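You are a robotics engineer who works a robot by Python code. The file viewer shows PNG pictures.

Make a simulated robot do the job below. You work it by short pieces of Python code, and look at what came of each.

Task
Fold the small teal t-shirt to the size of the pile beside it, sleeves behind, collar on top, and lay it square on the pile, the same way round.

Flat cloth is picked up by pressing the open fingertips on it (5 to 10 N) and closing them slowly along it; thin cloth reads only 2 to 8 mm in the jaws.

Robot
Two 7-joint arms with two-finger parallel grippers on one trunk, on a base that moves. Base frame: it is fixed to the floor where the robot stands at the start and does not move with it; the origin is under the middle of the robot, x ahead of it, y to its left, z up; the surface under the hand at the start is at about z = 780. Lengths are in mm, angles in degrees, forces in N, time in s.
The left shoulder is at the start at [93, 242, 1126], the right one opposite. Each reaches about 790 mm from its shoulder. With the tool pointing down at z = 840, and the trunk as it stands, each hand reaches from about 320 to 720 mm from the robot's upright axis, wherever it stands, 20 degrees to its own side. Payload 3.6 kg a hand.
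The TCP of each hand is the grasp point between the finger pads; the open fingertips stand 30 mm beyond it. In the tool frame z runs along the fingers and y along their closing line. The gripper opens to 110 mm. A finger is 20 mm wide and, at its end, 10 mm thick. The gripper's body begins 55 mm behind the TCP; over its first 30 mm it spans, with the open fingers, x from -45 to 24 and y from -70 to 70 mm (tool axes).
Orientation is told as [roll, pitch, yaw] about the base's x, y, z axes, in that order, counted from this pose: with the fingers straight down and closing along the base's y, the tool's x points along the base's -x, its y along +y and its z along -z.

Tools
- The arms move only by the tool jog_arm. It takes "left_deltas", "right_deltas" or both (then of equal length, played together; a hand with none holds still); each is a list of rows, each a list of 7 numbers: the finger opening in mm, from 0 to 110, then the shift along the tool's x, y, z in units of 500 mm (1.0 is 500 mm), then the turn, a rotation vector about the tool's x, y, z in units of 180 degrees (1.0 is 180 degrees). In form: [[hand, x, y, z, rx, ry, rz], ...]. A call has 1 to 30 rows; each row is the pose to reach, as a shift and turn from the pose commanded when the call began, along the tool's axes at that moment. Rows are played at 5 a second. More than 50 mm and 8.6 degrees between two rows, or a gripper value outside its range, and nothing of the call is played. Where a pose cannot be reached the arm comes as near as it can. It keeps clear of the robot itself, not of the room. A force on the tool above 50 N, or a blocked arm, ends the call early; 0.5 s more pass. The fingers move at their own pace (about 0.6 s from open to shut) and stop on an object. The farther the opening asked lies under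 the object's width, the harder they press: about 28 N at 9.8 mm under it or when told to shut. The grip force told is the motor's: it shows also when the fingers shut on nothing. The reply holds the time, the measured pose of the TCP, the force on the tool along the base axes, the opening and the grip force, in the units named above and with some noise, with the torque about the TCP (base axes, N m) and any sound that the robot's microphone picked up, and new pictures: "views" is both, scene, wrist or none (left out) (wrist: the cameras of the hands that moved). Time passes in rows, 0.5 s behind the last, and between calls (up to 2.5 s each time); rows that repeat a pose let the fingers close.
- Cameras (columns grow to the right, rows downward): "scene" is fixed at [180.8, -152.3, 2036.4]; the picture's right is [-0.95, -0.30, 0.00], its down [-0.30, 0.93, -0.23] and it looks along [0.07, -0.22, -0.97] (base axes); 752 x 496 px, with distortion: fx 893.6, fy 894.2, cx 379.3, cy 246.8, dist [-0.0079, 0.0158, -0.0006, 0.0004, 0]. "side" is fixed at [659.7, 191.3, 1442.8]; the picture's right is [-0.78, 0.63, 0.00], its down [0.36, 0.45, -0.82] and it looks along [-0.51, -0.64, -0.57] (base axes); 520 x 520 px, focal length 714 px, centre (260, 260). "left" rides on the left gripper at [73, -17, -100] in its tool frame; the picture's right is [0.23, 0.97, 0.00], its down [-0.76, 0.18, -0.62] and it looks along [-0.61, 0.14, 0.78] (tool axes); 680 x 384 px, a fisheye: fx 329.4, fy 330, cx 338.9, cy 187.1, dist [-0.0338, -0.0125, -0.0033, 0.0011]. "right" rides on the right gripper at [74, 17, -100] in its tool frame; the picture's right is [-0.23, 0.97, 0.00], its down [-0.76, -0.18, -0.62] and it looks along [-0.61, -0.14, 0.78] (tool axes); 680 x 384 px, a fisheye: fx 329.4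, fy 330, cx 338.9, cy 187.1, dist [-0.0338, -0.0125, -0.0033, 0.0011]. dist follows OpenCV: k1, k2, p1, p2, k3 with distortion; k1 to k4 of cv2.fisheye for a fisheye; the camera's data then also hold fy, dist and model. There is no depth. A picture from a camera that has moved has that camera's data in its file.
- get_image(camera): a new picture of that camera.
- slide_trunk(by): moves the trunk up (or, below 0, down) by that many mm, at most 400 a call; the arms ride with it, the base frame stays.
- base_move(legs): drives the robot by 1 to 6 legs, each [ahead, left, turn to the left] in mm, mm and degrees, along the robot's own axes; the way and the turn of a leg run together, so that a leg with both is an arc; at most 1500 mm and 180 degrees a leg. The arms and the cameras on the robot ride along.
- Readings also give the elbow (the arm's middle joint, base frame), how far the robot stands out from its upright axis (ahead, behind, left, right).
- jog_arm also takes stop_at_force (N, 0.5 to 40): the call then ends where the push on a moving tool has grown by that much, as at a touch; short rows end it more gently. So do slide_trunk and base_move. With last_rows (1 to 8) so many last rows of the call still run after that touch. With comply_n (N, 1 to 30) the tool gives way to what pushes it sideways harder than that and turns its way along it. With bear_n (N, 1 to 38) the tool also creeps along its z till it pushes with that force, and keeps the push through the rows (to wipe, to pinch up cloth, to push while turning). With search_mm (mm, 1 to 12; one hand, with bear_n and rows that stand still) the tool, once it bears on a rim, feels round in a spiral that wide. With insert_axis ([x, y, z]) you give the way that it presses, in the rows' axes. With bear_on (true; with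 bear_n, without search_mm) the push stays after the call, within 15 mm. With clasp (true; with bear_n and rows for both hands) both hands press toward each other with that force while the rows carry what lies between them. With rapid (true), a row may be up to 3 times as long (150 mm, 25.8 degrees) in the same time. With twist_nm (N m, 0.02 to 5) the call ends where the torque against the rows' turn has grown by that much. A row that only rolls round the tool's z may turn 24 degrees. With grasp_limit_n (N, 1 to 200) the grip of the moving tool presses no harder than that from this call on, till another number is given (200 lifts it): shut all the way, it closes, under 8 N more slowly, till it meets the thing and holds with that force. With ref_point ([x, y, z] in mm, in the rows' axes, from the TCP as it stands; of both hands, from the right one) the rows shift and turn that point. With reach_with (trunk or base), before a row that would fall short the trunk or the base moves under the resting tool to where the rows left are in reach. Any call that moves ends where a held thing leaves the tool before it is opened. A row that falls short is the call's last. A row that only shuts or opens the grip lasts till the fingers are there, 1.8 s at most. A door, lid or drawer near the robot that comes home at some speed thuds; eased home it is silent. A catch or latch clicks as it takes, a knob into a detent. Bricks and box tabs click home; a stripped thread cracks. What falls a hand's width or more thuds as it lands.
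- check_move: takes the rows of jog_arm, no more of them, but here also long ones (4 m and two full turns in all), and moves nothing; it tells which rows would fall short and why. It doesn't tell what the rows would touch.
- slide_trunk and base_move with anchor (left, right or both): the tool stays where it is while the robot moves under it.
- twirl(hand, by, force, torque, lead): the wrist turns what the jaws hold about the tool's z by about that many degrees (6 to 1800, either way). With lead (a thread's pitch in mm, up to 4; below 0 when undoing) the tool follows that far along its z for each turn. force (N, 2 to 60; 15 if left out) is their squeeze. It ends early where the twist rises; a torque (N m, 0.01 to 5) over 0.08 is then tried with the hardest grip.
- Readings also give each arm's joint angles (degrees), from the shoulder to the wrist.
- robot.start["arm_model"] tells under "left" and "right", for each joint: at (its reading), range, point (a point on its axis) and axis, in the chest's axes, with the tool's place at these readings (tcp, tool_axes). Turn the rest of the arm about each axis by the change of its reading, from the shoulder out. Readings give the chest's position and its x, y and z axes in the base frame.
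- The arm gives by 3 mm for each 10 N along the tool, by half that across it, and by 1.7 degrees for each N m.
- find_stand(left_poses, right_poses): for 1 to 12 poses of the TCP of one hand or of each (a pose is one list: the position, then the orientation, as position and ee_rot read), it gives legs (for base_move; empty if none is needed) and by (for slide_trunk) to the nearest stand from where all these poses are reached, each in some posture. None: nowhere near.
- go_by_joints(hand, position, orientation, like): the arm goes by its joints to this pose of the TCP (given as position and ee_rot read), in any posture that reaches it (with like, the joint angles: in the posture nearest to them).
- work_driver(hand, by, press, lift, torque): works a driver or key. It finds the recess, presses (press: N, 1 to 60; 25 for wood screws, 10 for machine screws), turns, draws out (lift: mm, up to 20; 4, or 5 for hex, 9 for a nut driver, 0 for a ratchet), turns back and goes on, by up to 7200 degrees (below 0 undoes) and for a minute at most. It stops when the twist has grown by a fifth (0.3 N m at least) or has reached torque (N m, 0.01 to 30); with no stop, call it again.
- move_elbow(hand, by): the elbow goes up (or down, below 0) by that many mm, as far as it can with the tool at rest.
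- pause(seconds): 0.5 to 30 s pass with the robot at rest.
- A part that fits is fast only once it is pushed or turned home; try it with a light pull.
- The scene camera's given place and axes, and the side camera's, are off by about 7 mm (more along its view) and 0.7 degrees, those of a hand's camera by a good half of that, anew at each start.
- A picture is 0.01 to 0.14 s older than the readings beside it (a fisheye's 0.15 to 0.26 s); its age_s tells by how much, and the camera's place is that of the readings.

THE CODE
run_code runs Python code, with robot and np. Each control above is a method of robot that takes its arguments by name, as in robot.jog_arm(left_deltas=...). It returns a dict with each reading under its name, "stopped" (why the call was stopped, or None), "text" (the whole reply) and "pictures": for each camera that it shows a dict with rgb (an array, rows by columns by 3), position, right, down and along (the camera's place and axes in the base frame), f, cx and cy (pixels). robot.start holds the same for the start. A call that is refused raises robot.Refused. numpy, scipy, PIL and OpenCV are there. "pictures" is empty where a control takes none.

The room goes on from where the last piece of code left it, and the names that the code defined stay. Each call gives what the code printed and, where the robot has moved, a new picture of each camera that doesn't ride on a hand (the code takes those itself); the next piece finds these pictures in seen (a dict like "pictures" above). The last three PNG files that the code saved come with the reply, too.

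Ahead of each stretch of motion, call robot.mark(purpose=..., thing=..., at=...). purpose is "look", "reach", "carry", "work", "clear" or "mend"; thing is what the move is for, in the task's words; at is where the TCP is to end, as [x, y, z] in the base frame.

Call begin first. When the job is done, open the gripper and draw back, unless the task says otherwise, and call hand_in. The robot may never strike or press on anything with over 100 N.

Request:
begin()

```text
The code runs in /workdir/runs/start0.
time_s: 0.0
left_position: [350.2, -26.7, 1119.1]
left_ee_rot: [0.5, 0.2, -0.2]
left_force: [0.0, 0.0, 0.0]
left_torque: [0.0, 0.0, 0.0]
left_finger_gap: 110.0
left_gripper_force: 0.0
left_joint angles: [142.9, 8.6, -95.7, 104.0, 160.8, -99.6, 120.8]
left_elbow: [330.0, 260.0, 1329.1]
right_position: [341.0, -461.3, 1036.5]
right_ee_rot: [0.0, -0.3, -0.4]
right_force: [0.0, 0.0, 0.0]
right_torque: [0.0, 0.0, 0.0]
right_finger_gap: 110.0
right_gripper_force: 0.1
right_joint angles: [35.1, 120.2, -23.3, 121.4, 143.4, -93.6, 45.0]
right_elbow: [58.8, -516.9, 1271.9]
trunk travel left (down, up): [-243.0, 520.0]
robot x, y, heading: [1.6, 0.5, -0.0]
stands out: [410.0, 290.0, 310.0, 590.0]
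chest position: [73.8, -0.2, 1129.7]
chest axes: [[0.979, 0.0, -0.2038], [0.0, 1.0, 0.0002], [0.2038, -0.0002, 0.979]]
at 0 s; pictures: scene, side
```

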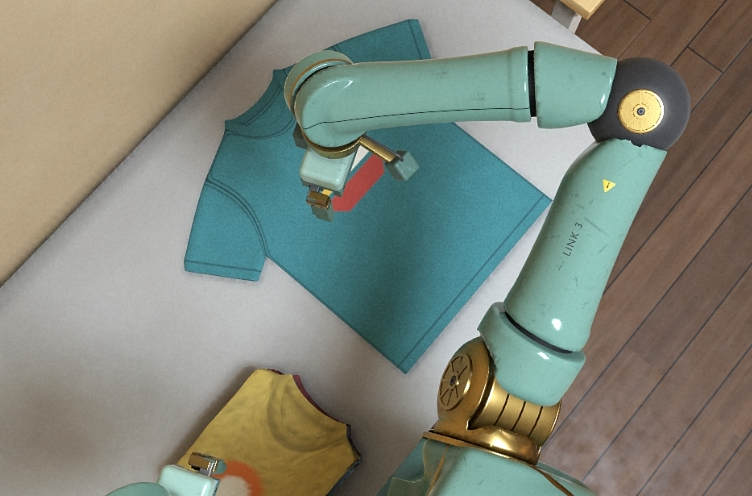

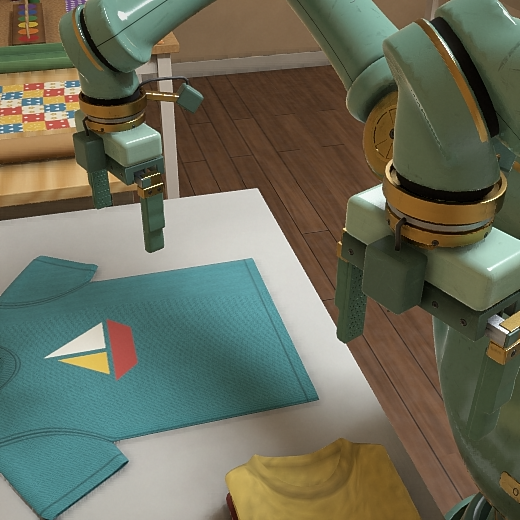

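```python
from PIL import Image
import cv2, json
print(robot.start.keys())
pics={}
for c in ['scene','side','left','right']:
    r=robot.get_image(camera=c)
    p=r['pictures'][c]
    pics[c]=p
    print(c,{k:(v if k!='rgb' else v.shape) for k,v in p.items()})
    Image.fromarray(p['rgb']).resize((p['rgb'].shape[1]*2,p['rgb'].shape[0]*2),Image.LANCZOS).save(f'{c}0.png')
print(robot.start['arm_model'])
print(r['text'])
```

```text
dict_keys(['stopped', 'text', 'time_s', 'left_position', 'left_ee_rot', 'left_force', 'left_torque', 'left_finger_gap', 'left_gripper_force', 'left_joint angles', 'left_elbow', 'right_position', 'right_ee_rot', 'right_force', 'right_torque', 'right_finger_gap', 'right_gripper_force', 'right_joint angles', 'right_elbow', 'trunk travel left (down, up)', 'robot x, y, heading', 'stands out', 'chest position', 'chest axes', 'pictures', 'arm_model'])
scene {'position': array([ 180.8, -152.3, 2036.4]), 'right': array([-0.9525, -0.3044,  0.    ]), 'down': array([-0.2963,  0.9271, -0.2296]), 'along': array([ 0.0699, -0.2187, -0.9733]), 'f': 893.6, 'cx': 379.3, 'cy': 246.8, 'fy': 894.2, 'dist': array([-0.0079,  0.0158, -0.0006,  0.0004,  0.    ]), 'model': 'radial', 'age_s': 0.126, 'rgb': (496, 752, 3)}
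side {'position': array([ 659.7,  191.3, 1442.8]), 'right': array([-0.7801,  0.6257,  0.    ]), 'down': array([ 0.3571,  0.4453, -0.8211]), 'along': array([-0.5137, -0.6405, -0.5708]), 'f': 714.3, 'cx': 260.0, 'cy': 260.0, 'age_s': 0.117, 'rgb': (520, 520, 3)}
left {'position': array([ 276.9,  -44.5, 1219. ]), 'right': array([-0.2235,  0.9747,  0.0101]), 'down': array([0.7648, 0.1689, 0.6217]), 'along': array([ 0.6043,  0.1467, -0.7832]), 'f': 329.4, 'cx': 338.9, 'cy': 187.1, 'fy': 330.0, 'dist': array([-0.0338, -0.0125, -0.0033,  0.0011]), 'model': 'fisheye', 'age_s': 0.179, 'rgb': (384, 680, 3)}
right {'position': array([ 267.2, -443.6, 1136.7]), 'right': array([0.2335, 0.9723, 0.0015]), 'down': array([ 0.7575, -0.1829,  0.6268]), 'along': array([ 0.6097, -0.1452, -0.7792]), 'f': 329.4, 'cx': 338.9, 'cy': 187.1, 'fy': 330.0, 'dist': array([-0.0338, -0.0125, -0.0033,  0.0011]), 'model': 'fisheye', 'age_s': 0.227, 'rgb': (384, 680, 3)}
{'left': {'at': [142.85, 8.63, -95.69, 103.97, 160.8, -99.6, 120.81], 'range': [[-66.0, 170.0], [-23.0, 147.0], [-147.0, 147.0], [2.0, 144.0], [-164.0, 164.0], [-164.0, 164.0], [-172.0, 172.0]], 'point': [[19.4, 173.9, 0.1], [19.5, 242.0, 0.1], [75.3, 256.0, 73.9], [210.5, 260.1, 247.8], [230.5, 166.1, 258.3], [234.4, -27.9, 232.4], [245.5, -27.4, 178.5]], 'axis': [[0.0, -1.0, 0.0002], [-0.7974, 0.0002, 0.6035], [-0.5967, -0.1502, -0.7883], [0.7845, 0.0979, -0.6124], [-0.0202, 0.991, 0.1326], [-0.8281, 0.4417, 0.3451], [-0.2005, -0.0089, 0.9797]], 'slides': [False, False, False, False, False, False, False], 'tcp': [272.5, -26.2, 46.2], 'tool_axes': [[-0.9797, 0.0036, -0.2004], [0.0017, 1.0, 0.0095], [0.2005, 0.0089, -0.9797]]}, 'right': {'at': [35.11, 120.24, -23.32, 121.4, 143.38, -93.6, 45.01], 'range': [[-66.0, 170.0], [-23.0, 147.0], [-147.0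, 147.0], [2.0, 144.0], [-164.0, 164.0], [-164.0, 164.0], [-172.0, 172.0]], 'point': [[19.4, -173.4, 0.2], [19.4, -241.5, 0.2], [-7.7, -322.3, 38.8], [-43.4, -516.8, 136.0], [52.3, -515.5, 149.9], [240.3, -460.7, 149.4], [251.8, -460.7, 95.6]], 'axis': [[0.0, -1.0, 0.0002], [-0.8178, -0.0001, -0.5755], [-0.2899, -0.8638, 0.412], [-0.1328, 0.4627, 0.8765], [0.96, 0.2799, -0.0023], [0.6997, -0.616, -0.3618], [0.2092, 0.0, -0.9779]], 'slides': [False, False, False, False, False, False, False], 'tcp': [280.1, -460.7, -36.4], 'tool_axes': [[-0.9779, 0.0063, -0.2092], [0.0061, 1.0, 0.0013], [0.2092, 0.0, -0.9779]]}}
taken
at 0 s; pictures: side0.png, left0.png, right0.png
```

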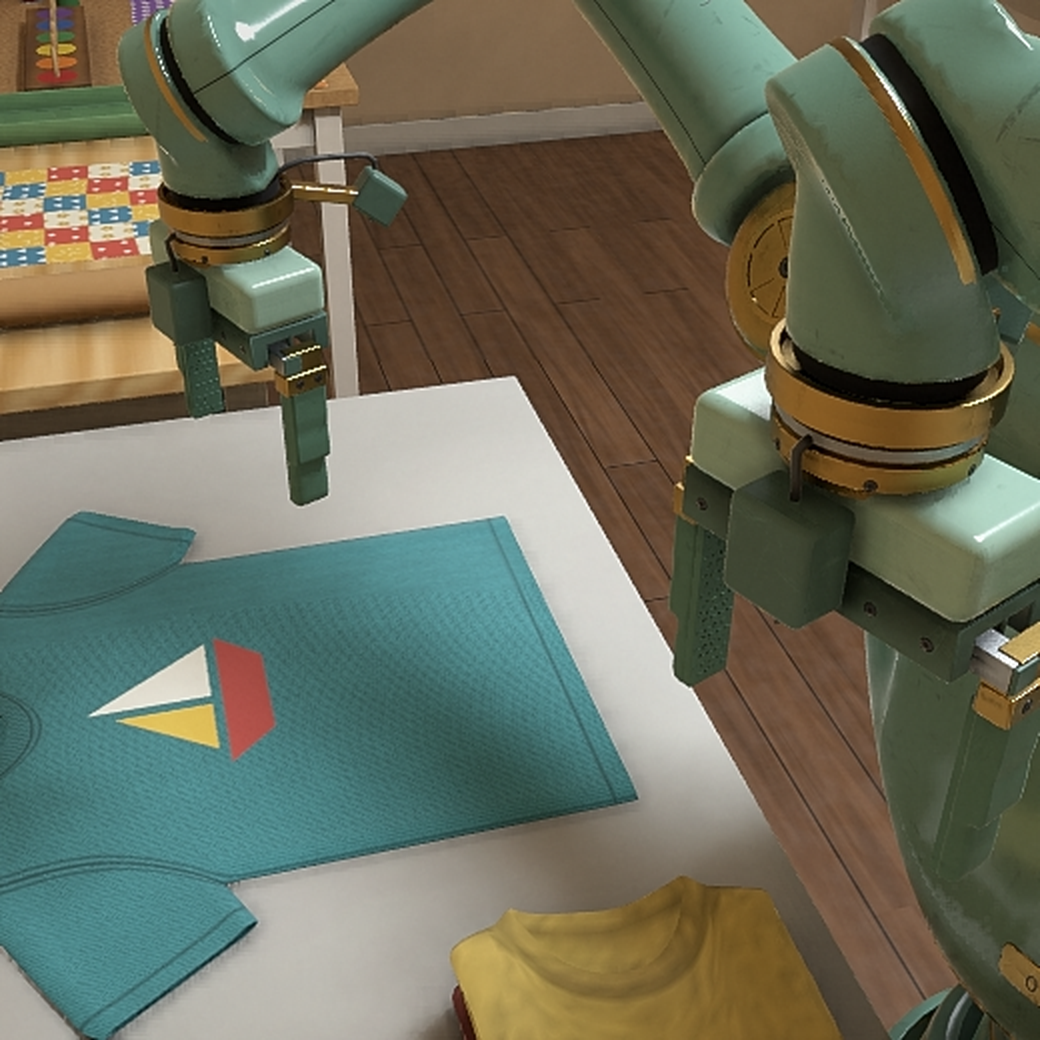

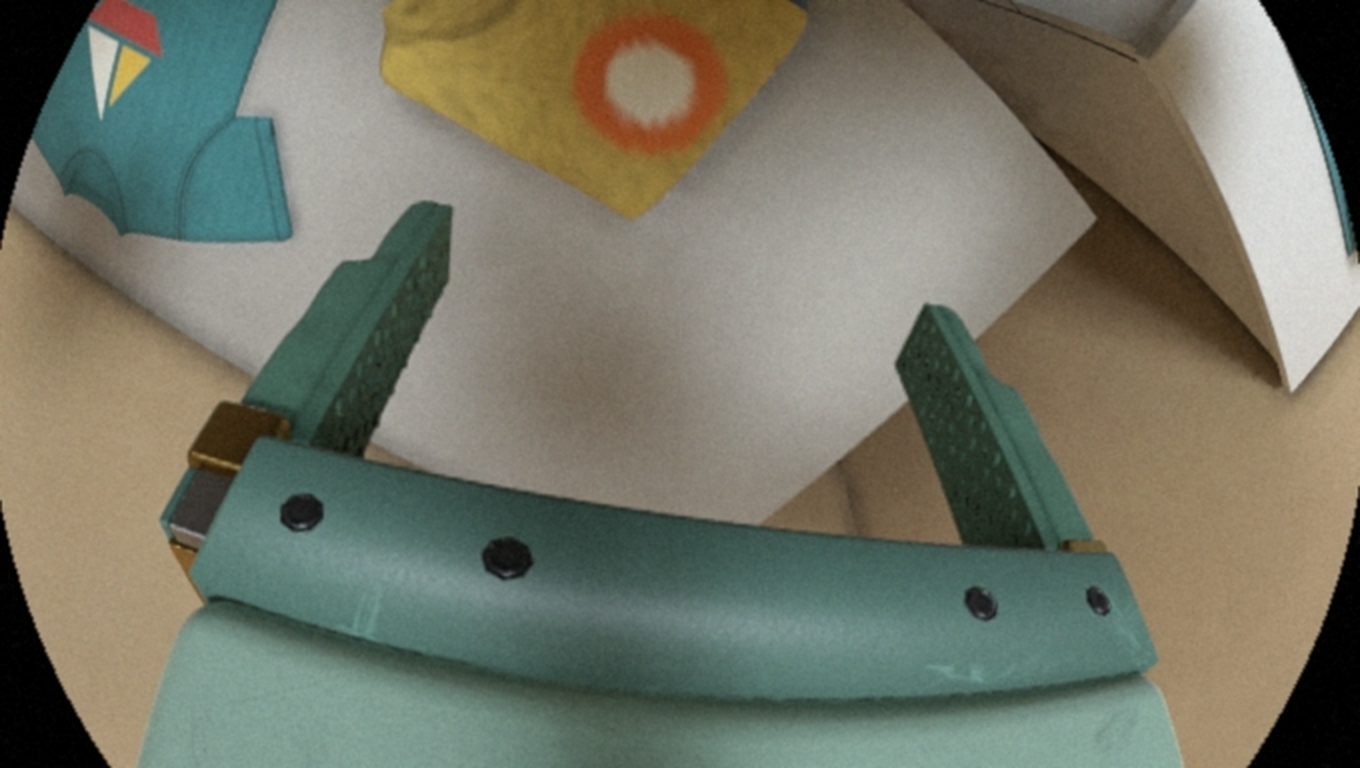

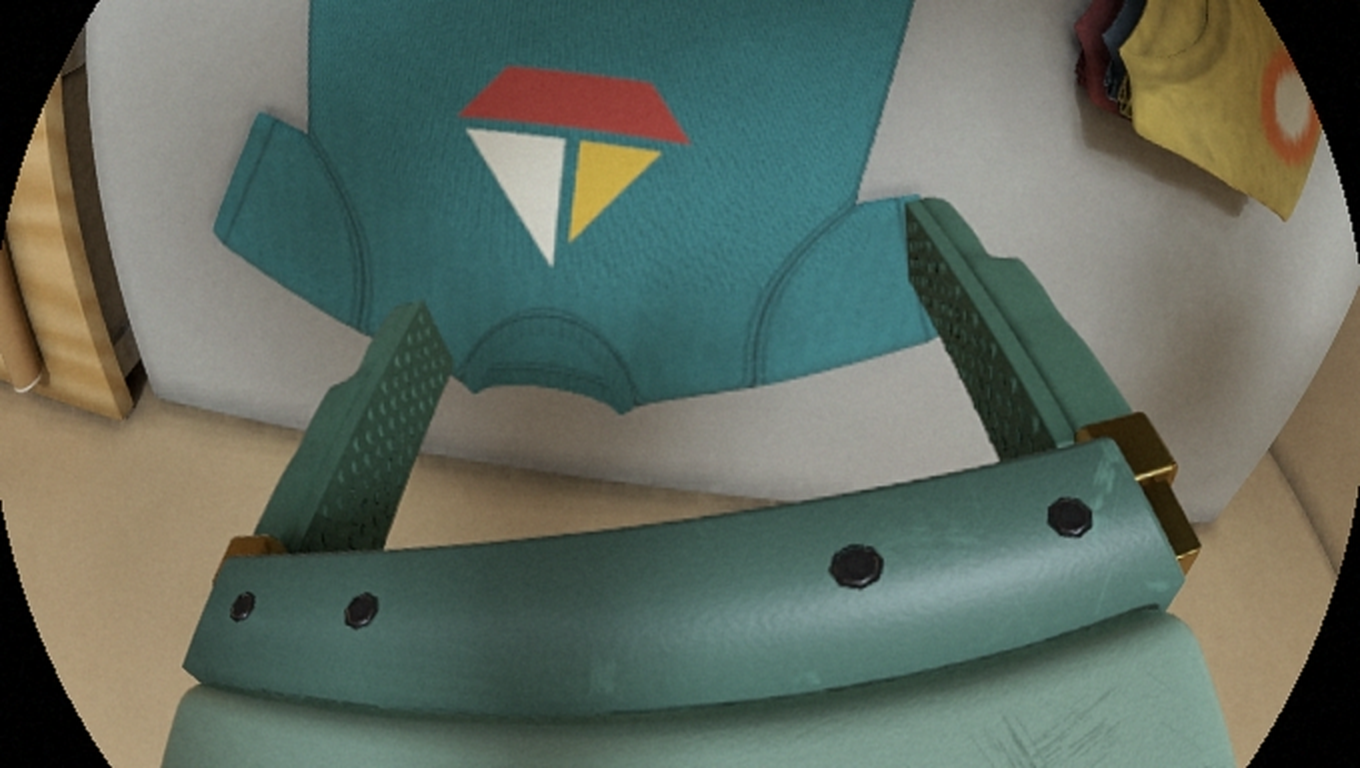

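```python
from PIL import ImageDraw
def proj(p,P):
    P=np.asarray(P,float); d=P-p['position']
    x=d@p['right']; y=d@p['down']; z=d@p['along']
    fx=p['f']; fy=p.get('fy',fx)
    m=p.get('model')
    if m=='fisheye':
        r=np.hypot(x,y); th=np.arctan2(r,z); k=p['dist']
        td=th*(1+k[0]*th**2+k[1]*th**4+k[2]*th**6+k[3]*th**8)
        s=td/np.maximum(r,1e-9); u=x*s; v=y*s
        bad=th>1.35
    else:
        u=x/z; v=y/z; bad=z<=0
        if m=='radial':
            k1,k2,p1,p2,k3=p['dist']; r2=u*u+v*v; f=1+k1*r2+k2*r2**2+k3*r2**3
            u,v=u*f+2*p1*u*v+p2*(r2+2*u*u), v*f+p1*(r2+2*v*v)+2*p2*u*v
    out=np.stack([u*fx+p['cx'],v*fy+p['cy']],-1)
    out=np.where(np.asarray(bad)[...,None],-1e4,out)
    return out
def ray(p,uv):
    K=np.array([[p['f'],0,p['cx']],[0,p.get('fy',p['f']),p['cy']],[0,0,1.]])
    pt=np.array(uv,float).reshape(-1,1,2)
    m=p.get('model')
    if m=='fisheye': n=cv2.fisheye.undistortPoints(pt,K,np.array(p['dist'],float))
    elif m=='radial': n=cv2.undistortPoints(pt,K,np.array(p['dist'],float))
    else: n=cv2.undistortPoints(pt,K,None)
    n=n.reshape(-1,2)
    d=n[:,:1]*p['right']+n[:,1:]*p['down']+p['along']
    return d/np.linalg.norm(d,axis=1,keepdims=True)
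def back(p,uv,z=780):
    d=ray(p,uv); t=(z-p['position'][2])/d[:,2]
    return p['position']+d*t[:,None]
def tri(obs):
    A=np.zeros((3,3)); b=np.zeros(3)
    for p,uv in obs:
        d=ray(p,uv)[0]; M=np.eye(3)-np.outer(d,d); A+=M; b+=M@p['position']
    X=np.linalg.solve(A,b)
    return X,[np.round(proj(p,X)-np.array(uv),1) for p,uv in obs]
def ortho(p,z=780,xr=(-50,800),yr=(-950,400),s=1.0,name=None,grid=100,pts=None):
    # picture: up=+x, left=+y
    H=int((xr[1]-xr[0])*s); W=int((yr[1]-yr[0])*s)
    X,Y=np.meshgrid(xr[1]-(np.arange(H)+.5)/s, yr[1]-(np.arange(W)+.5)/s, indexing='ij')
    uv=proj(p,np.stack([X,Y,np.full_like(X,z)],-1)).astype(np.float32)
    im=cv2.remap(p['rgb'],uv[...,0],uv[...,1],cv2.INTER_CUBIC)
    I=Image.fromarray(im); D=ImageDraw.Draw(I,'RGBA')
    if grid:
        for x in range(int(np.ceil(xr[0]/grid))*grid,int(xr[1])+1,grid):
            r=(xr[1]-x)*s; D.line([(0,r),(W,r)],fill=(255,255,255,70)); D.text((2,r+1),str(x),fill=(255,0,0,255))
        for y in range(int(np.ceil(yr[0]/grid))*grid,int(yr[1])+1,grid):
            c=(yr[1]-y)*s; D.line([(c,0),(c,H)],fill=(255,255,255,70)); D.text((c+2,2),str(y),fill=(255,0,0,255))
    if pts is not None:
        for q in pts:
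            c=(yr[1]-q[1])*s; r=(xr[1]-q[0])*s; D.ellipse([c-3,r-3,c+3,r+3],outline=(255,0,255,255))
    if name: I.save(name)
    return I
ortho(pics['scene'],name='o1.png');ortho(pics['side'],name='o2.png');ortho(pics['right'],name='o3.png');
```

```text
at 0 s; pictures: o1.png, o2.png, o3.png
```

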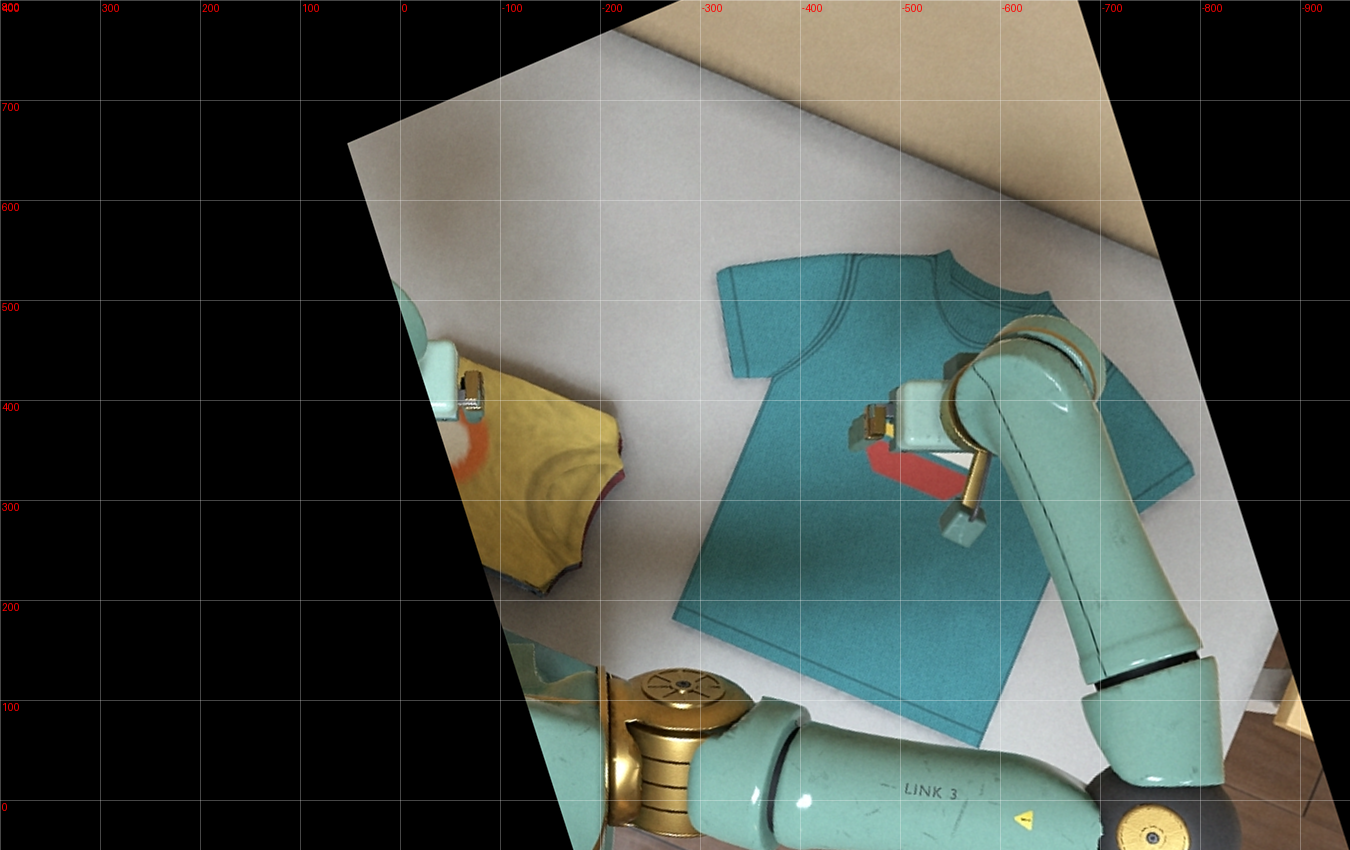

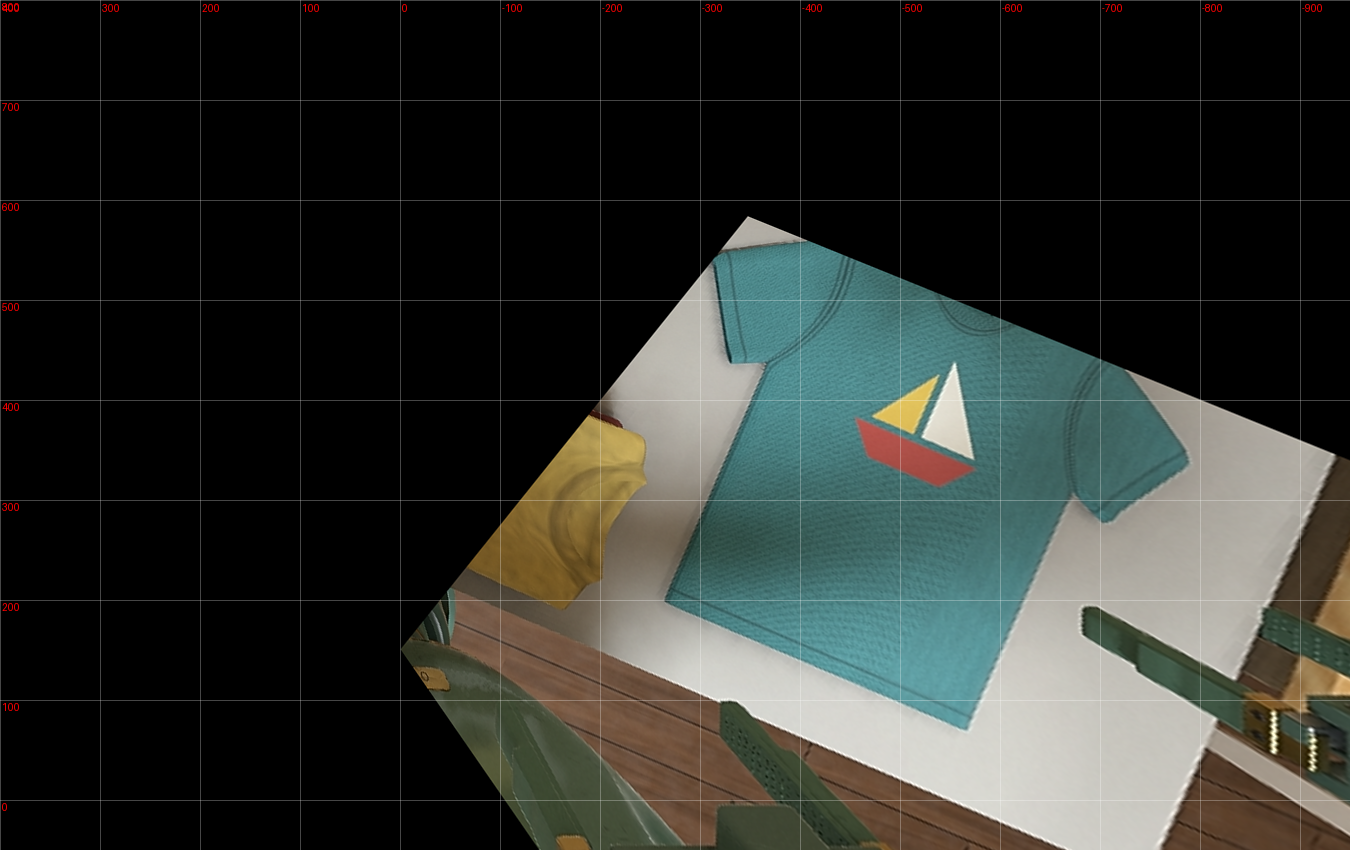

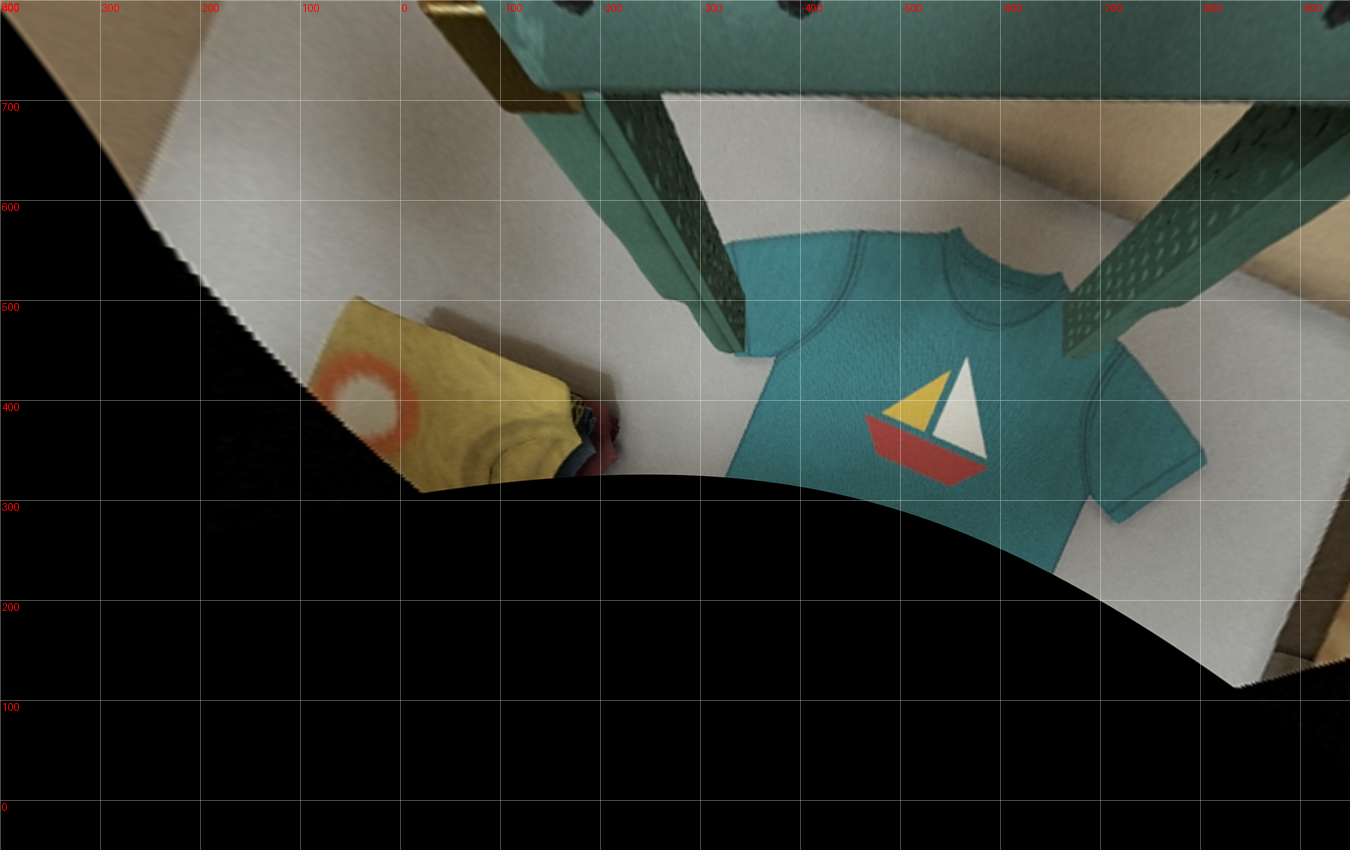

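```python
def crop(p,box,s,name=None,ticks=20):
    x0,y0,x1,y1=box
    I=Image.fromarray(p['rgb'][y0:y1,x0:x1]).resize(((x1-x0)*s,(y1-y0)*s),Image.BICUBIC)
    D=ImageDraw.Draw(I,'RGBA')
    if ticks:
        for x in range((x0//ticks+1)*ticks,x1,ticks):
            c=(x-x0+.5)*s; D.line([(c,0),(c,8)],fill=(255,0,0,255)); D.text((c+2,8),str(x),fill=(255,0,0,255))
        for y in range((y0//ticks+1)*ticks,y1,ticks):
            r=(y-y0+.5)*s; D.line([(0,r),(8,r)],fill=(255,0,0,255)); D.text((10,r-4),str(y),fill=(255,0,0,255))
    if name: I.save(name)
    return I
def avgpic(c,n=6):
    ps=[robot.get_image(camera=c)['pictures'][c] for _ in range(n)]
    p=dict(ps[-1]); p['rgb']=np.clip(np.mean([q['rgb'].astype(float) for q in ps],0)+.5,0,255).astype(np.uint8); return p
A0={c:avgpic(c) for c in ['scene','side','left','right']}
crop(A0['side'],(0,240,440,520),3,'c1.png')
crop(A0['right'],(90,0,400,230),4,'c2.png')
ortho(A0['left'],z=830,xr=(150,600),yr=(-300,200),s=2,name='o1.png',grid=50);
```

```text
at 0 s; pictures: c1.png, c2.png, o1.png
```

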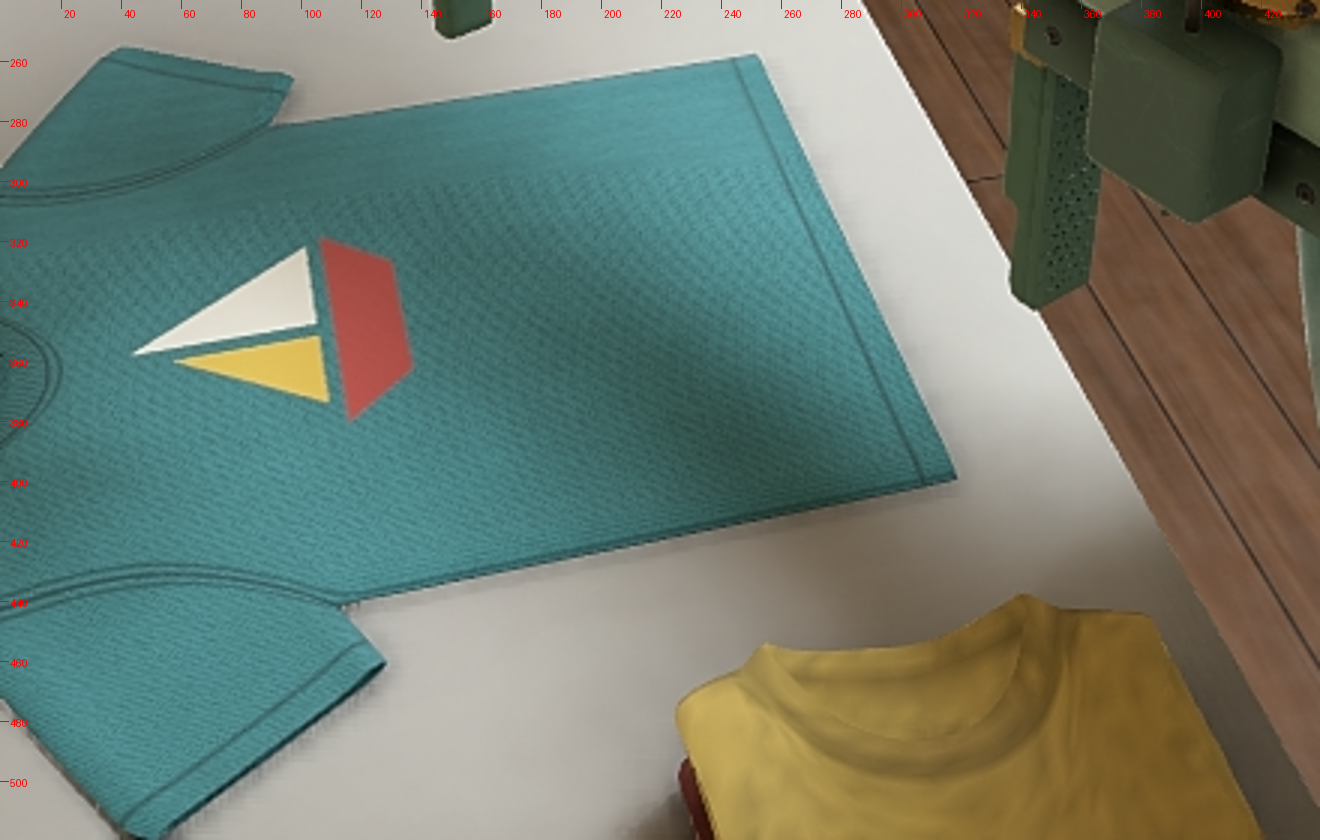

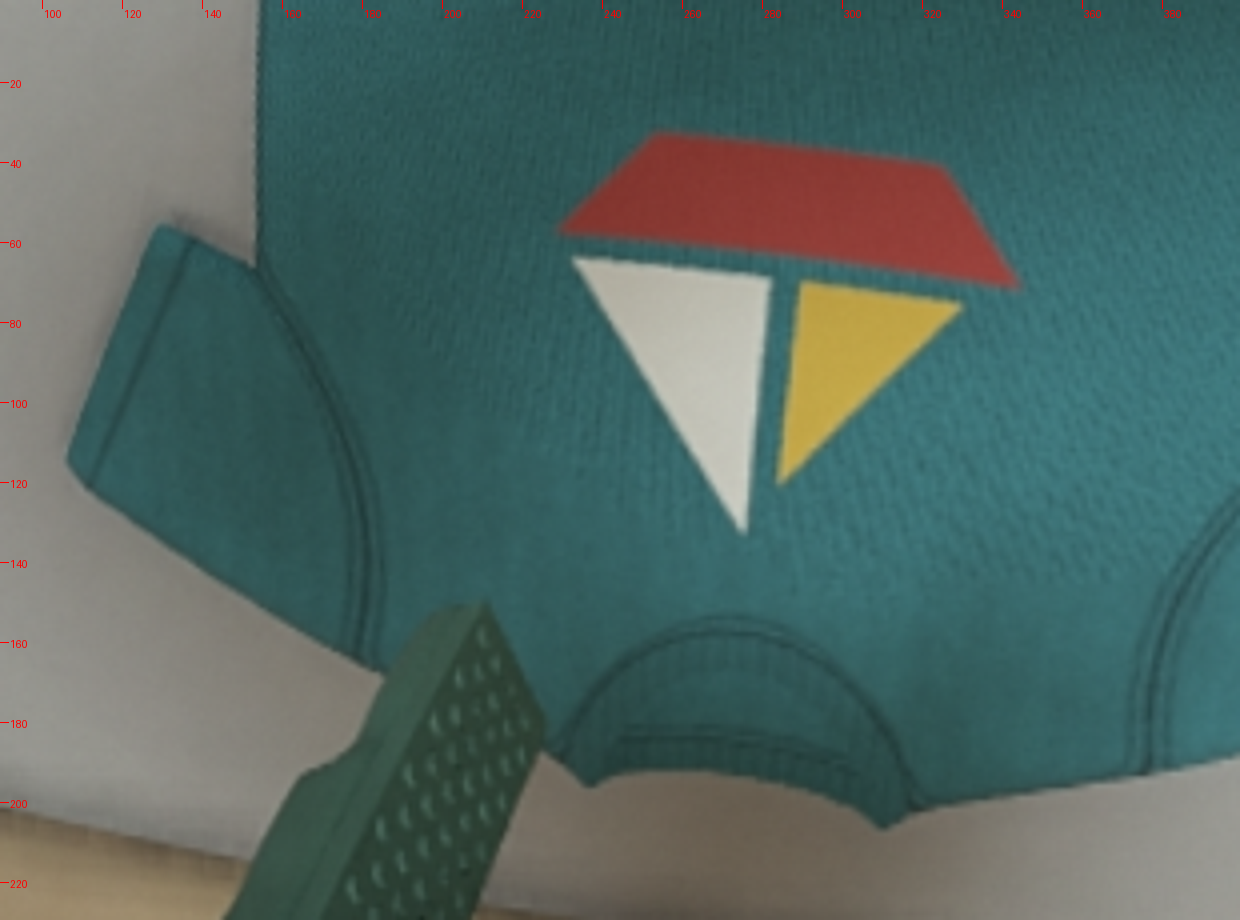

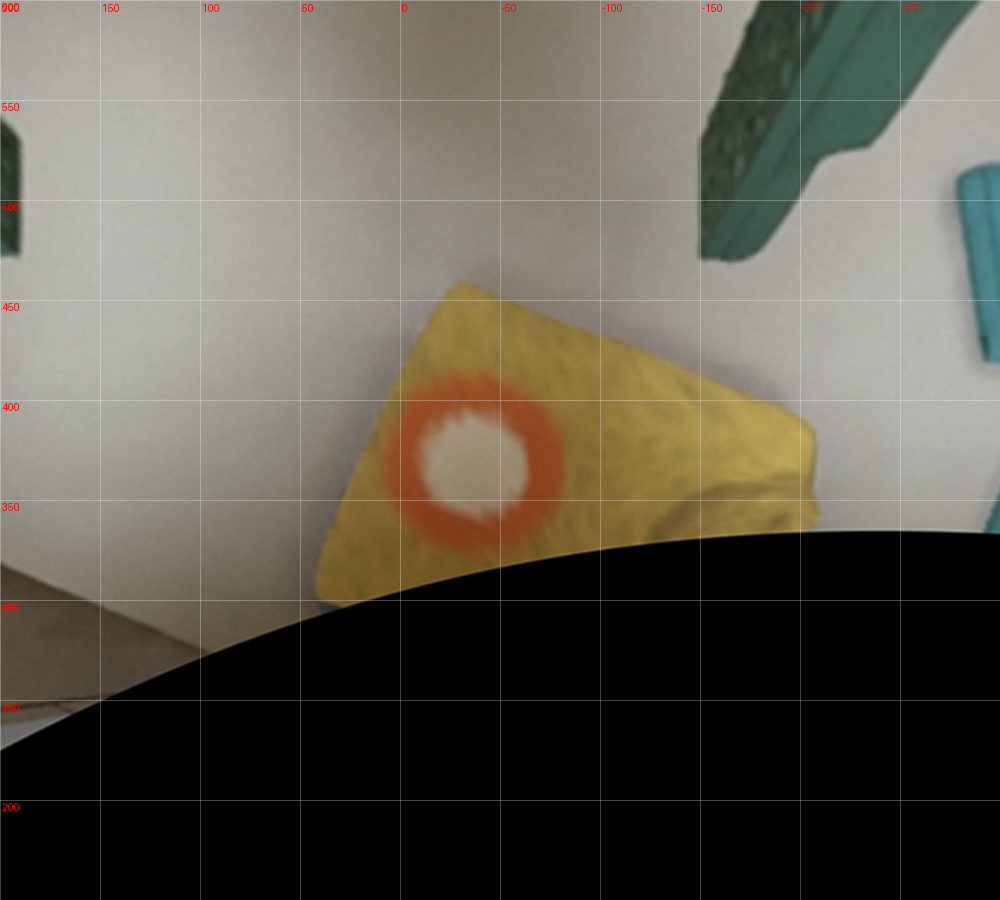

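```python
crop(A0['scene'],(160,0,580,496),3,'c1.png')
crop(A0['left'],(0,0,430,140),4,'c2.png')
crop(A0['right'],(400,0,680,280),4,'c3.png');
```

```text
at 0 s; pictures: c1.png, c2.png, c3.png
```

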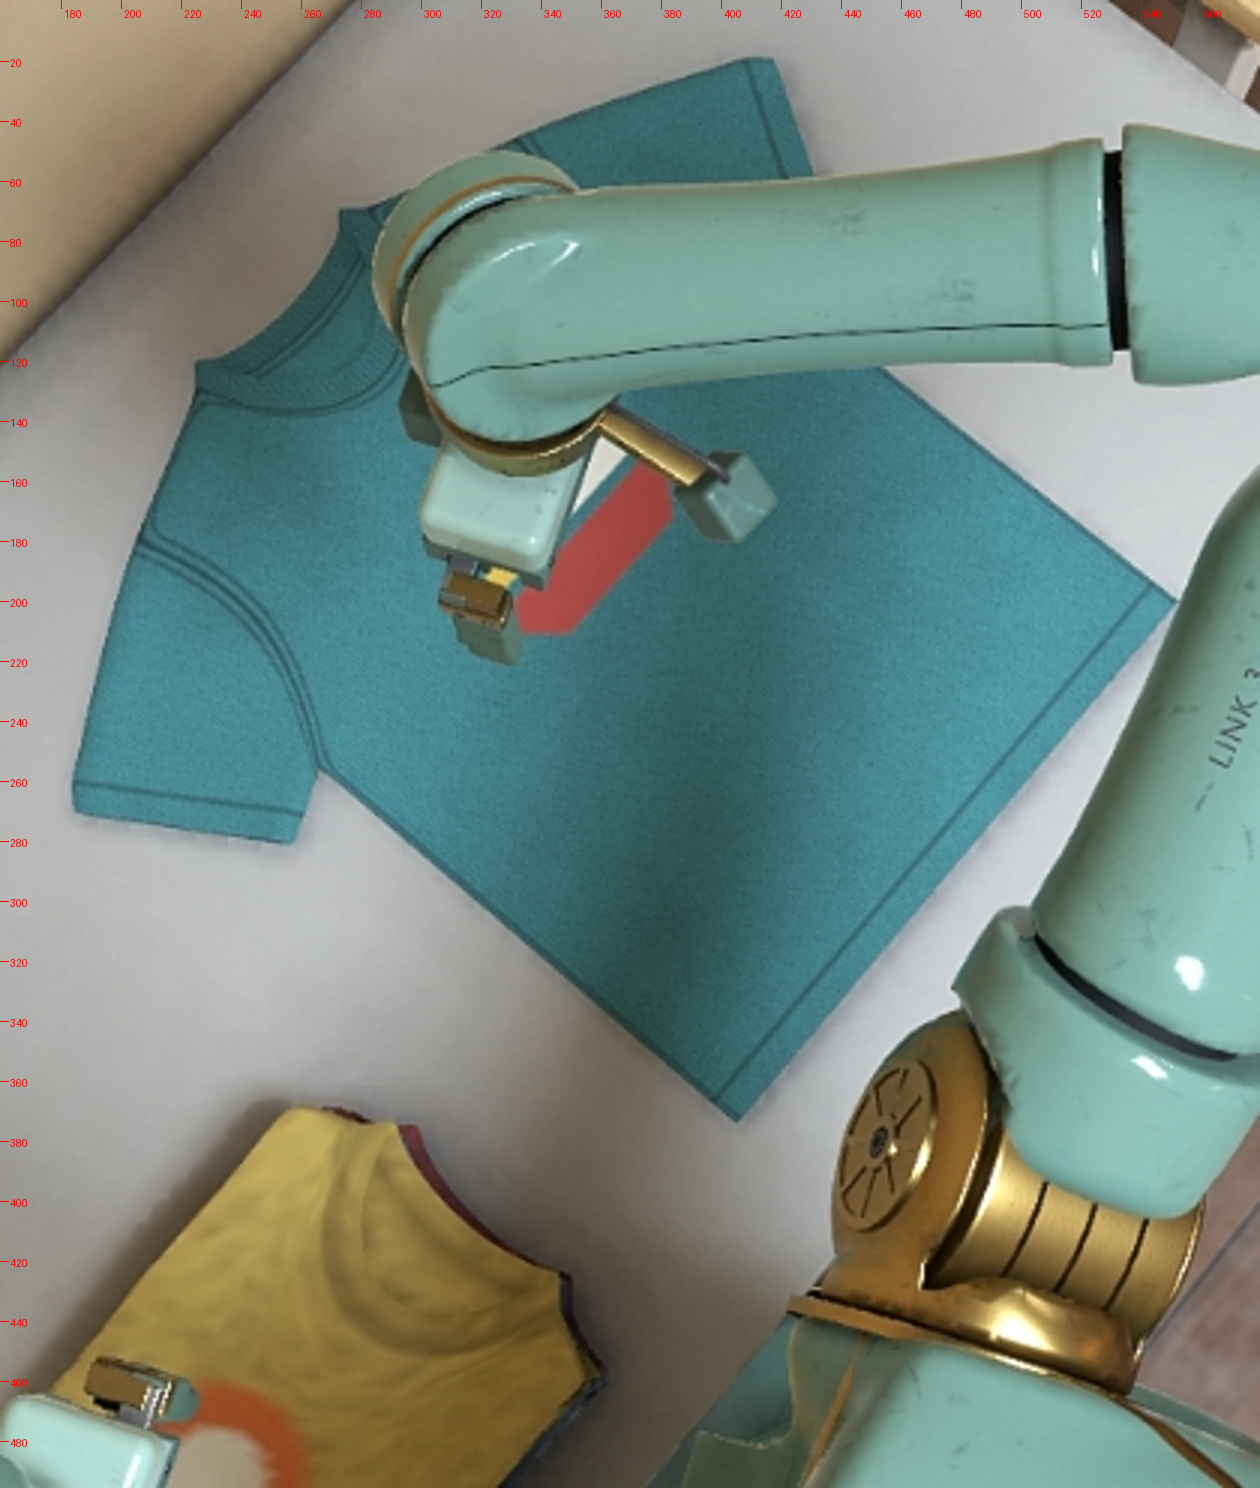

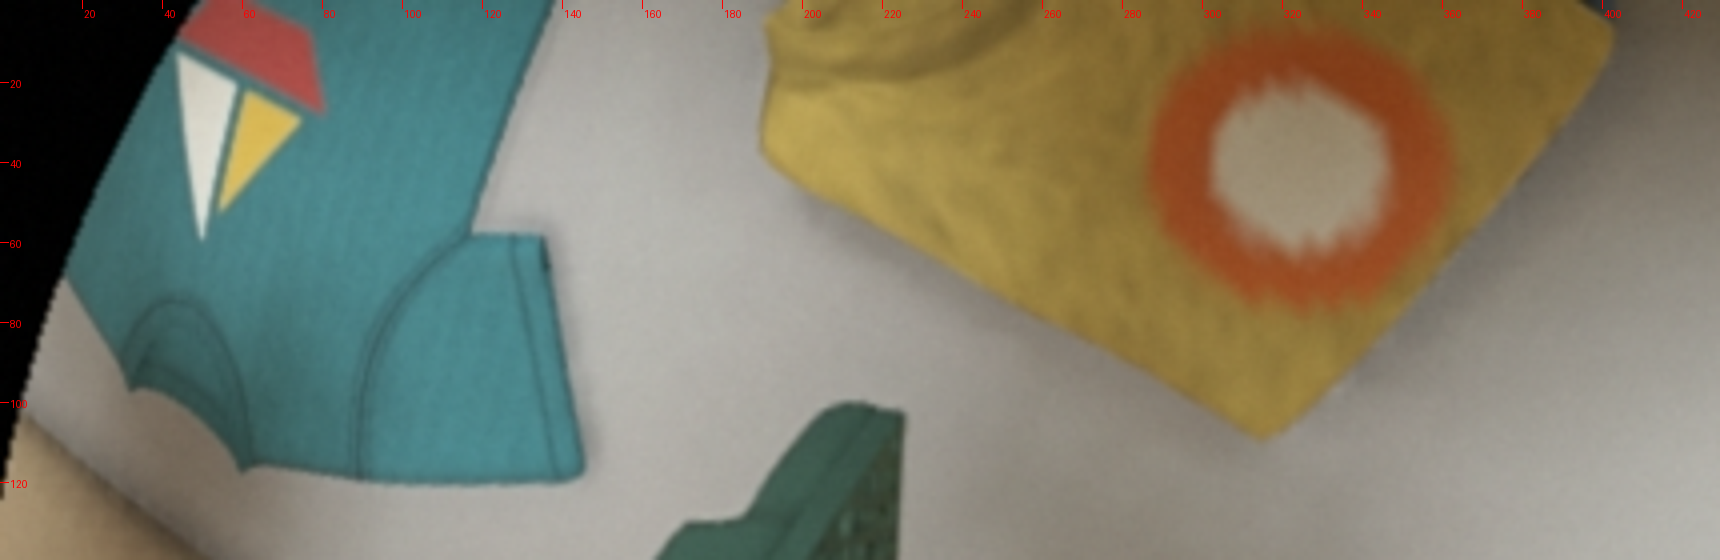

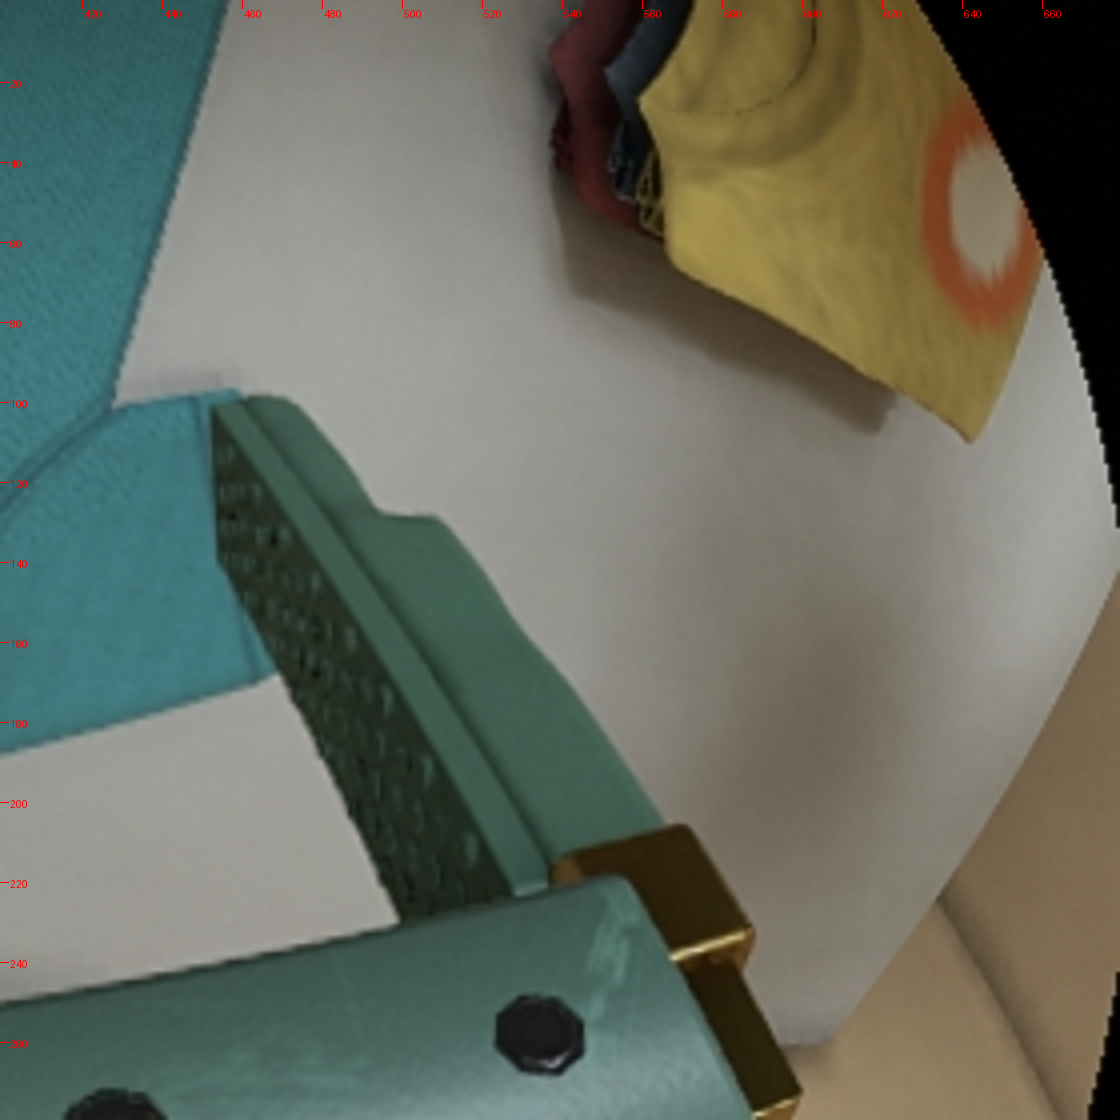

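```python
from scipy.optimize import least_squares
from scipy.spatial.transform import Rotation as Rot
def cv_(d,s,o): return {k:np.array(v)/s-.5+np.array(o) for k,v in d.items()}
O={}
O['side']=cv_(dict(wt=(131,355),wo=(306,247),wi=(317,323),yt=(172,361),yi=(319,336),yo=(329,402),htr=(320,236),htl=(350,422),hbr=(393,263),hbl=(413,368),hemR=(757,55),hemL=(958,479),armL=(340,604),cuffLl=(386,662),armR=(272,127),cuffRl=(294,76),cuffRu=(120,47),
   Pcf=(766,643),Pcn=(1025,593),Psn=(1152,614),Psf=(676,708)),3,(0,240))
O['right']=cv_(dict(wt=(746,537),wo=(571,257),wi=(771,278),yt=(778,488),yi=(801,281),yo=(965,304),htr=(556,233),htl=(1022,290),hbr=(655,132),hbl=(945,167),armR=(257,267),cuffRl=(160,224),cuffRu=(66,462),colR=(590,787),colL=(885,829)),4,(90,0))
O['right'].update(cv_(dict(armL=(114,406),cuffLl=(240,390),Pcf=(639,98),Psf=(672,262),Pbf=(972,443),Pdot=(985,210)),4,(400,0)))
O['scene']=cv_(dict(cuffRu=(773,58),colR=(340,210),colL=(195,361),cuffLu=(73,810),cuffLl=(293,844),armL=(319,768),hemL=(738,1122),hemR=(1177,602),hbl=(570,633),hbr=(673,515),Pcf=(398,1125),Pcn=(559,1274),Psn=(591,1378),Psf=(290,1108)),3,(160,0))
O['left']=cv_(dict(wt=(202,243),wo=(176,50),wi=(238,85),yt=(219,215),yi=(247,90),yo=(303,120),htl=(326,116),hbl=(310,33),colR=(132,391),colL=(243,473),cuffLu=(586,475),cuffLl=(545,236),armL=(470,233),Pcf=(764,22),Psf=(760,150),Pbf=(1265,440),Pbn=(1614,35),Pdot=(1301,168)),4,(0,0))
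names=sorted({k for c in O for k in O[c]})
cams=['scene','side','left','right']
def adj(p,v):
    q=dict(p); Rm=Rot.from_rotvec(np.radians(v[3:6])).as_matrix()
    q['position']=p['position']+v[:3]
    for k in ['right','down','along']: q[k]=Rm@p[k]
    return q
X0=np.array([back(A0[[c for c in cams if n in O[c]][0]],O[[c for c in cams if n in O[c]][0]][n],830 if n[0]=='P' else 784)[0] for n in names])
def res(x):
    r=[]; X=x[25:].reshape(-1,3)
    for i,c in enumerate(cams):
        v=x[6*i:6*i+6]; q=adj(A0[c],v); s=1 if i<2 else .6
        r+=list(v[:3]/(5*s)); r+=list(v[3:]/(.5*s))
        for n,uv in O[c].items(): r+=list((proj(q,X[names.index(n)])-uv)/(1.5 if n[0]=='P' else .6))
    for j,n in enumerate(names):
        if n[0]!='P': r.append((X[j,2]-x[24])/1.0)
    r.append((X[names.index('Pbn'),2]-X[names.index('Pbf'),2])/3)
    r.append((x[24]-784)/5)
    return np.array(r)
sol=least_squares(res,np.r_[np.zeros(24),784,X0.ravel()])
print(sol.cost,np.round(sol.x[:24].reshape(4,6),2),sol.x[24])
XP={n:sol.x[25:].reshape(-1,3)[j] for j,n in enumerate(names)}
CAL={c:sol.x[6*i:6*i+6] for i,c in enumerate(cams)}
for n in names: print(n,np.round(XP[n],1))
d=XP['hemL']-XP['hemR']; print('hem',np.linalg.norm(d),np.degrees(np.arctan2(d[1],d[0]))-90)
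```

```text
19.27400686426638 [[ 1.98  2.38  1.9   0.01 -0.53 -0.26]
 [ 3.81 -1.84  3.79  0.05  0.53  0.12]
 [-0.93 -3.93  2.02 -0.37 -0.09 -0.24]
 [-1.15  3.74 -4.12  0.06  0.25  0.48]] 784.1394126952151
Pbf [455.5 -37.  839.1]
Pbn [302.8  33.7 839.1]
Pcf [ 339.  -218.2  832.1]
Pcn [ 248.9 -177.3  832.3]
Pdot [365.5 -43.8 836.5]
Psf [ 384.3 -211.   838.9]
Psn [ 221.6 -139.   835.9]
armL [ 435.  -371.   784.2]
armR [ 304.1 -678.3  783.6]
colL [ 562.9 -549.2  784. ]
colR [ 520.1 -647.9  783.9]
cuffLl [ 435.3 -332.1  785. ]
cuffLu [ 541.3 -316.3  784.1]
cuffRl [ 275.3 -707.7  784.8]
cuffRu [ 335.6 -793.1  784.3]
hbl [ 341.5 -471.2  784.4]
hbr [ 310.6 -543.5  783.5]
hemL [ 194.  -269.6  783.7]
hemR [  64.1 -574.   783.9]
htl [ 381.  -458.9  784.2]
htr [ 329.1 -580.5  784.4]
wi [ 360.6 -525.3  784.1]
wo [ 337.5 -578.8  783.9]
wt [ 437.7 -557.9  784.5]
yi [ 363.9 -517.5  783.9]
yo [ 381.8 -475.3  784.2]
yt [ 424.5 -543.2  784. ]
hem 330.91338857648316 -23.111594106412994
at 0 s; pictures: none, as the robot has not moved
```

```python
TH=np.radians(-23.1)
RT=np.array([[np.cos(TH),-np.sin(TH),0],[np.sin(TH),np.cos(TH),0],[0,0,1]])
def T2B(P): return np.asarray(P,float)@RT.T
def B2T(P): return np.asarray(P,float)@RT
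for n in names: print(n,np.round(B2T(XP[n]),1))
def calp(p,c):
    if c in('scene','side'): return adj(p,CAL[c])
    # hand camera: correction is fixed in the camera frame
    R0=np.stack([A0[c][k] for k in['right','down','along']],1); R1=np.stack([p[k] for k in['right','down','along']],1)
    M=R1@R0.T
    return adj(p,np.r_[M@CAL[c][:3],M@CAL[c][3:]])
def toT(p):
    q=dict(p)
    for k in['position','right','down','along']: q[k]=B2T(p[k])
    return q
def cam(c,n=3): return toT(calp(avgpic(c,n),c))
AT={c:toT(calp(A0[c],c)) for c in cams}
kw=dict(xr=(150,850),yr=(-800,600),s=1.0)
a=ortho(AT['scene'],z=782,name='o1.png',**kw);b=ortho(AT['side'],z=782,name='o2.png',**kw);c=ortho(AT['left'],z=782,name='o3.png',**kw)
```

```text
Pbf [433.5 144.7 839.1]
Pbn [265.3 149.8 839.1]
Pcf [397.4 -67.7 832.1]
Pcn [298.5 -65.4 832.3]
Pdot [353.4 103.1 836.5]
Psf [436.3 -43.3 838.9]
Psn [258.4 -40.9 835.9]
armL [ 545.7 -170.6  784.2]
armR [ 545.8 -504.6  783.6]
colL [ 733.2 -284.4  784. ]
colR [ 732.6 -391.9  783.9]
cuffLl [ 530.7 -134.7  785. ]
cuffLu [622.1 -78.6 784.1]
cuffRl [ 530.8 -542.9  784.8]
cuffRu [ 619.8 -597.8  784.3]
hbl [ 498.9 -299.4  784.4]
hbr [ 498.9 -378.   783.5]
hemL [ 284.2 -171.9  783.7]
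hemR [ 284.1 -502.8  783.9]
htl [ 530.5 -272.7  784.2]
htr [ 530.5 -404.8  784.4]
wi [ 537.8 -341.7  784.1]
wo [ 537.5 -400.   783.9]
wt [ 621.5 -341.5  784.5]
yi [ 537.8 -333.2  783.9]
yo [ 537.7 -287.5  784.2]
yt [ 603.5 -333.1  784. ]
at 0 s; pictures: o1.png, o2.png, o3.png
```

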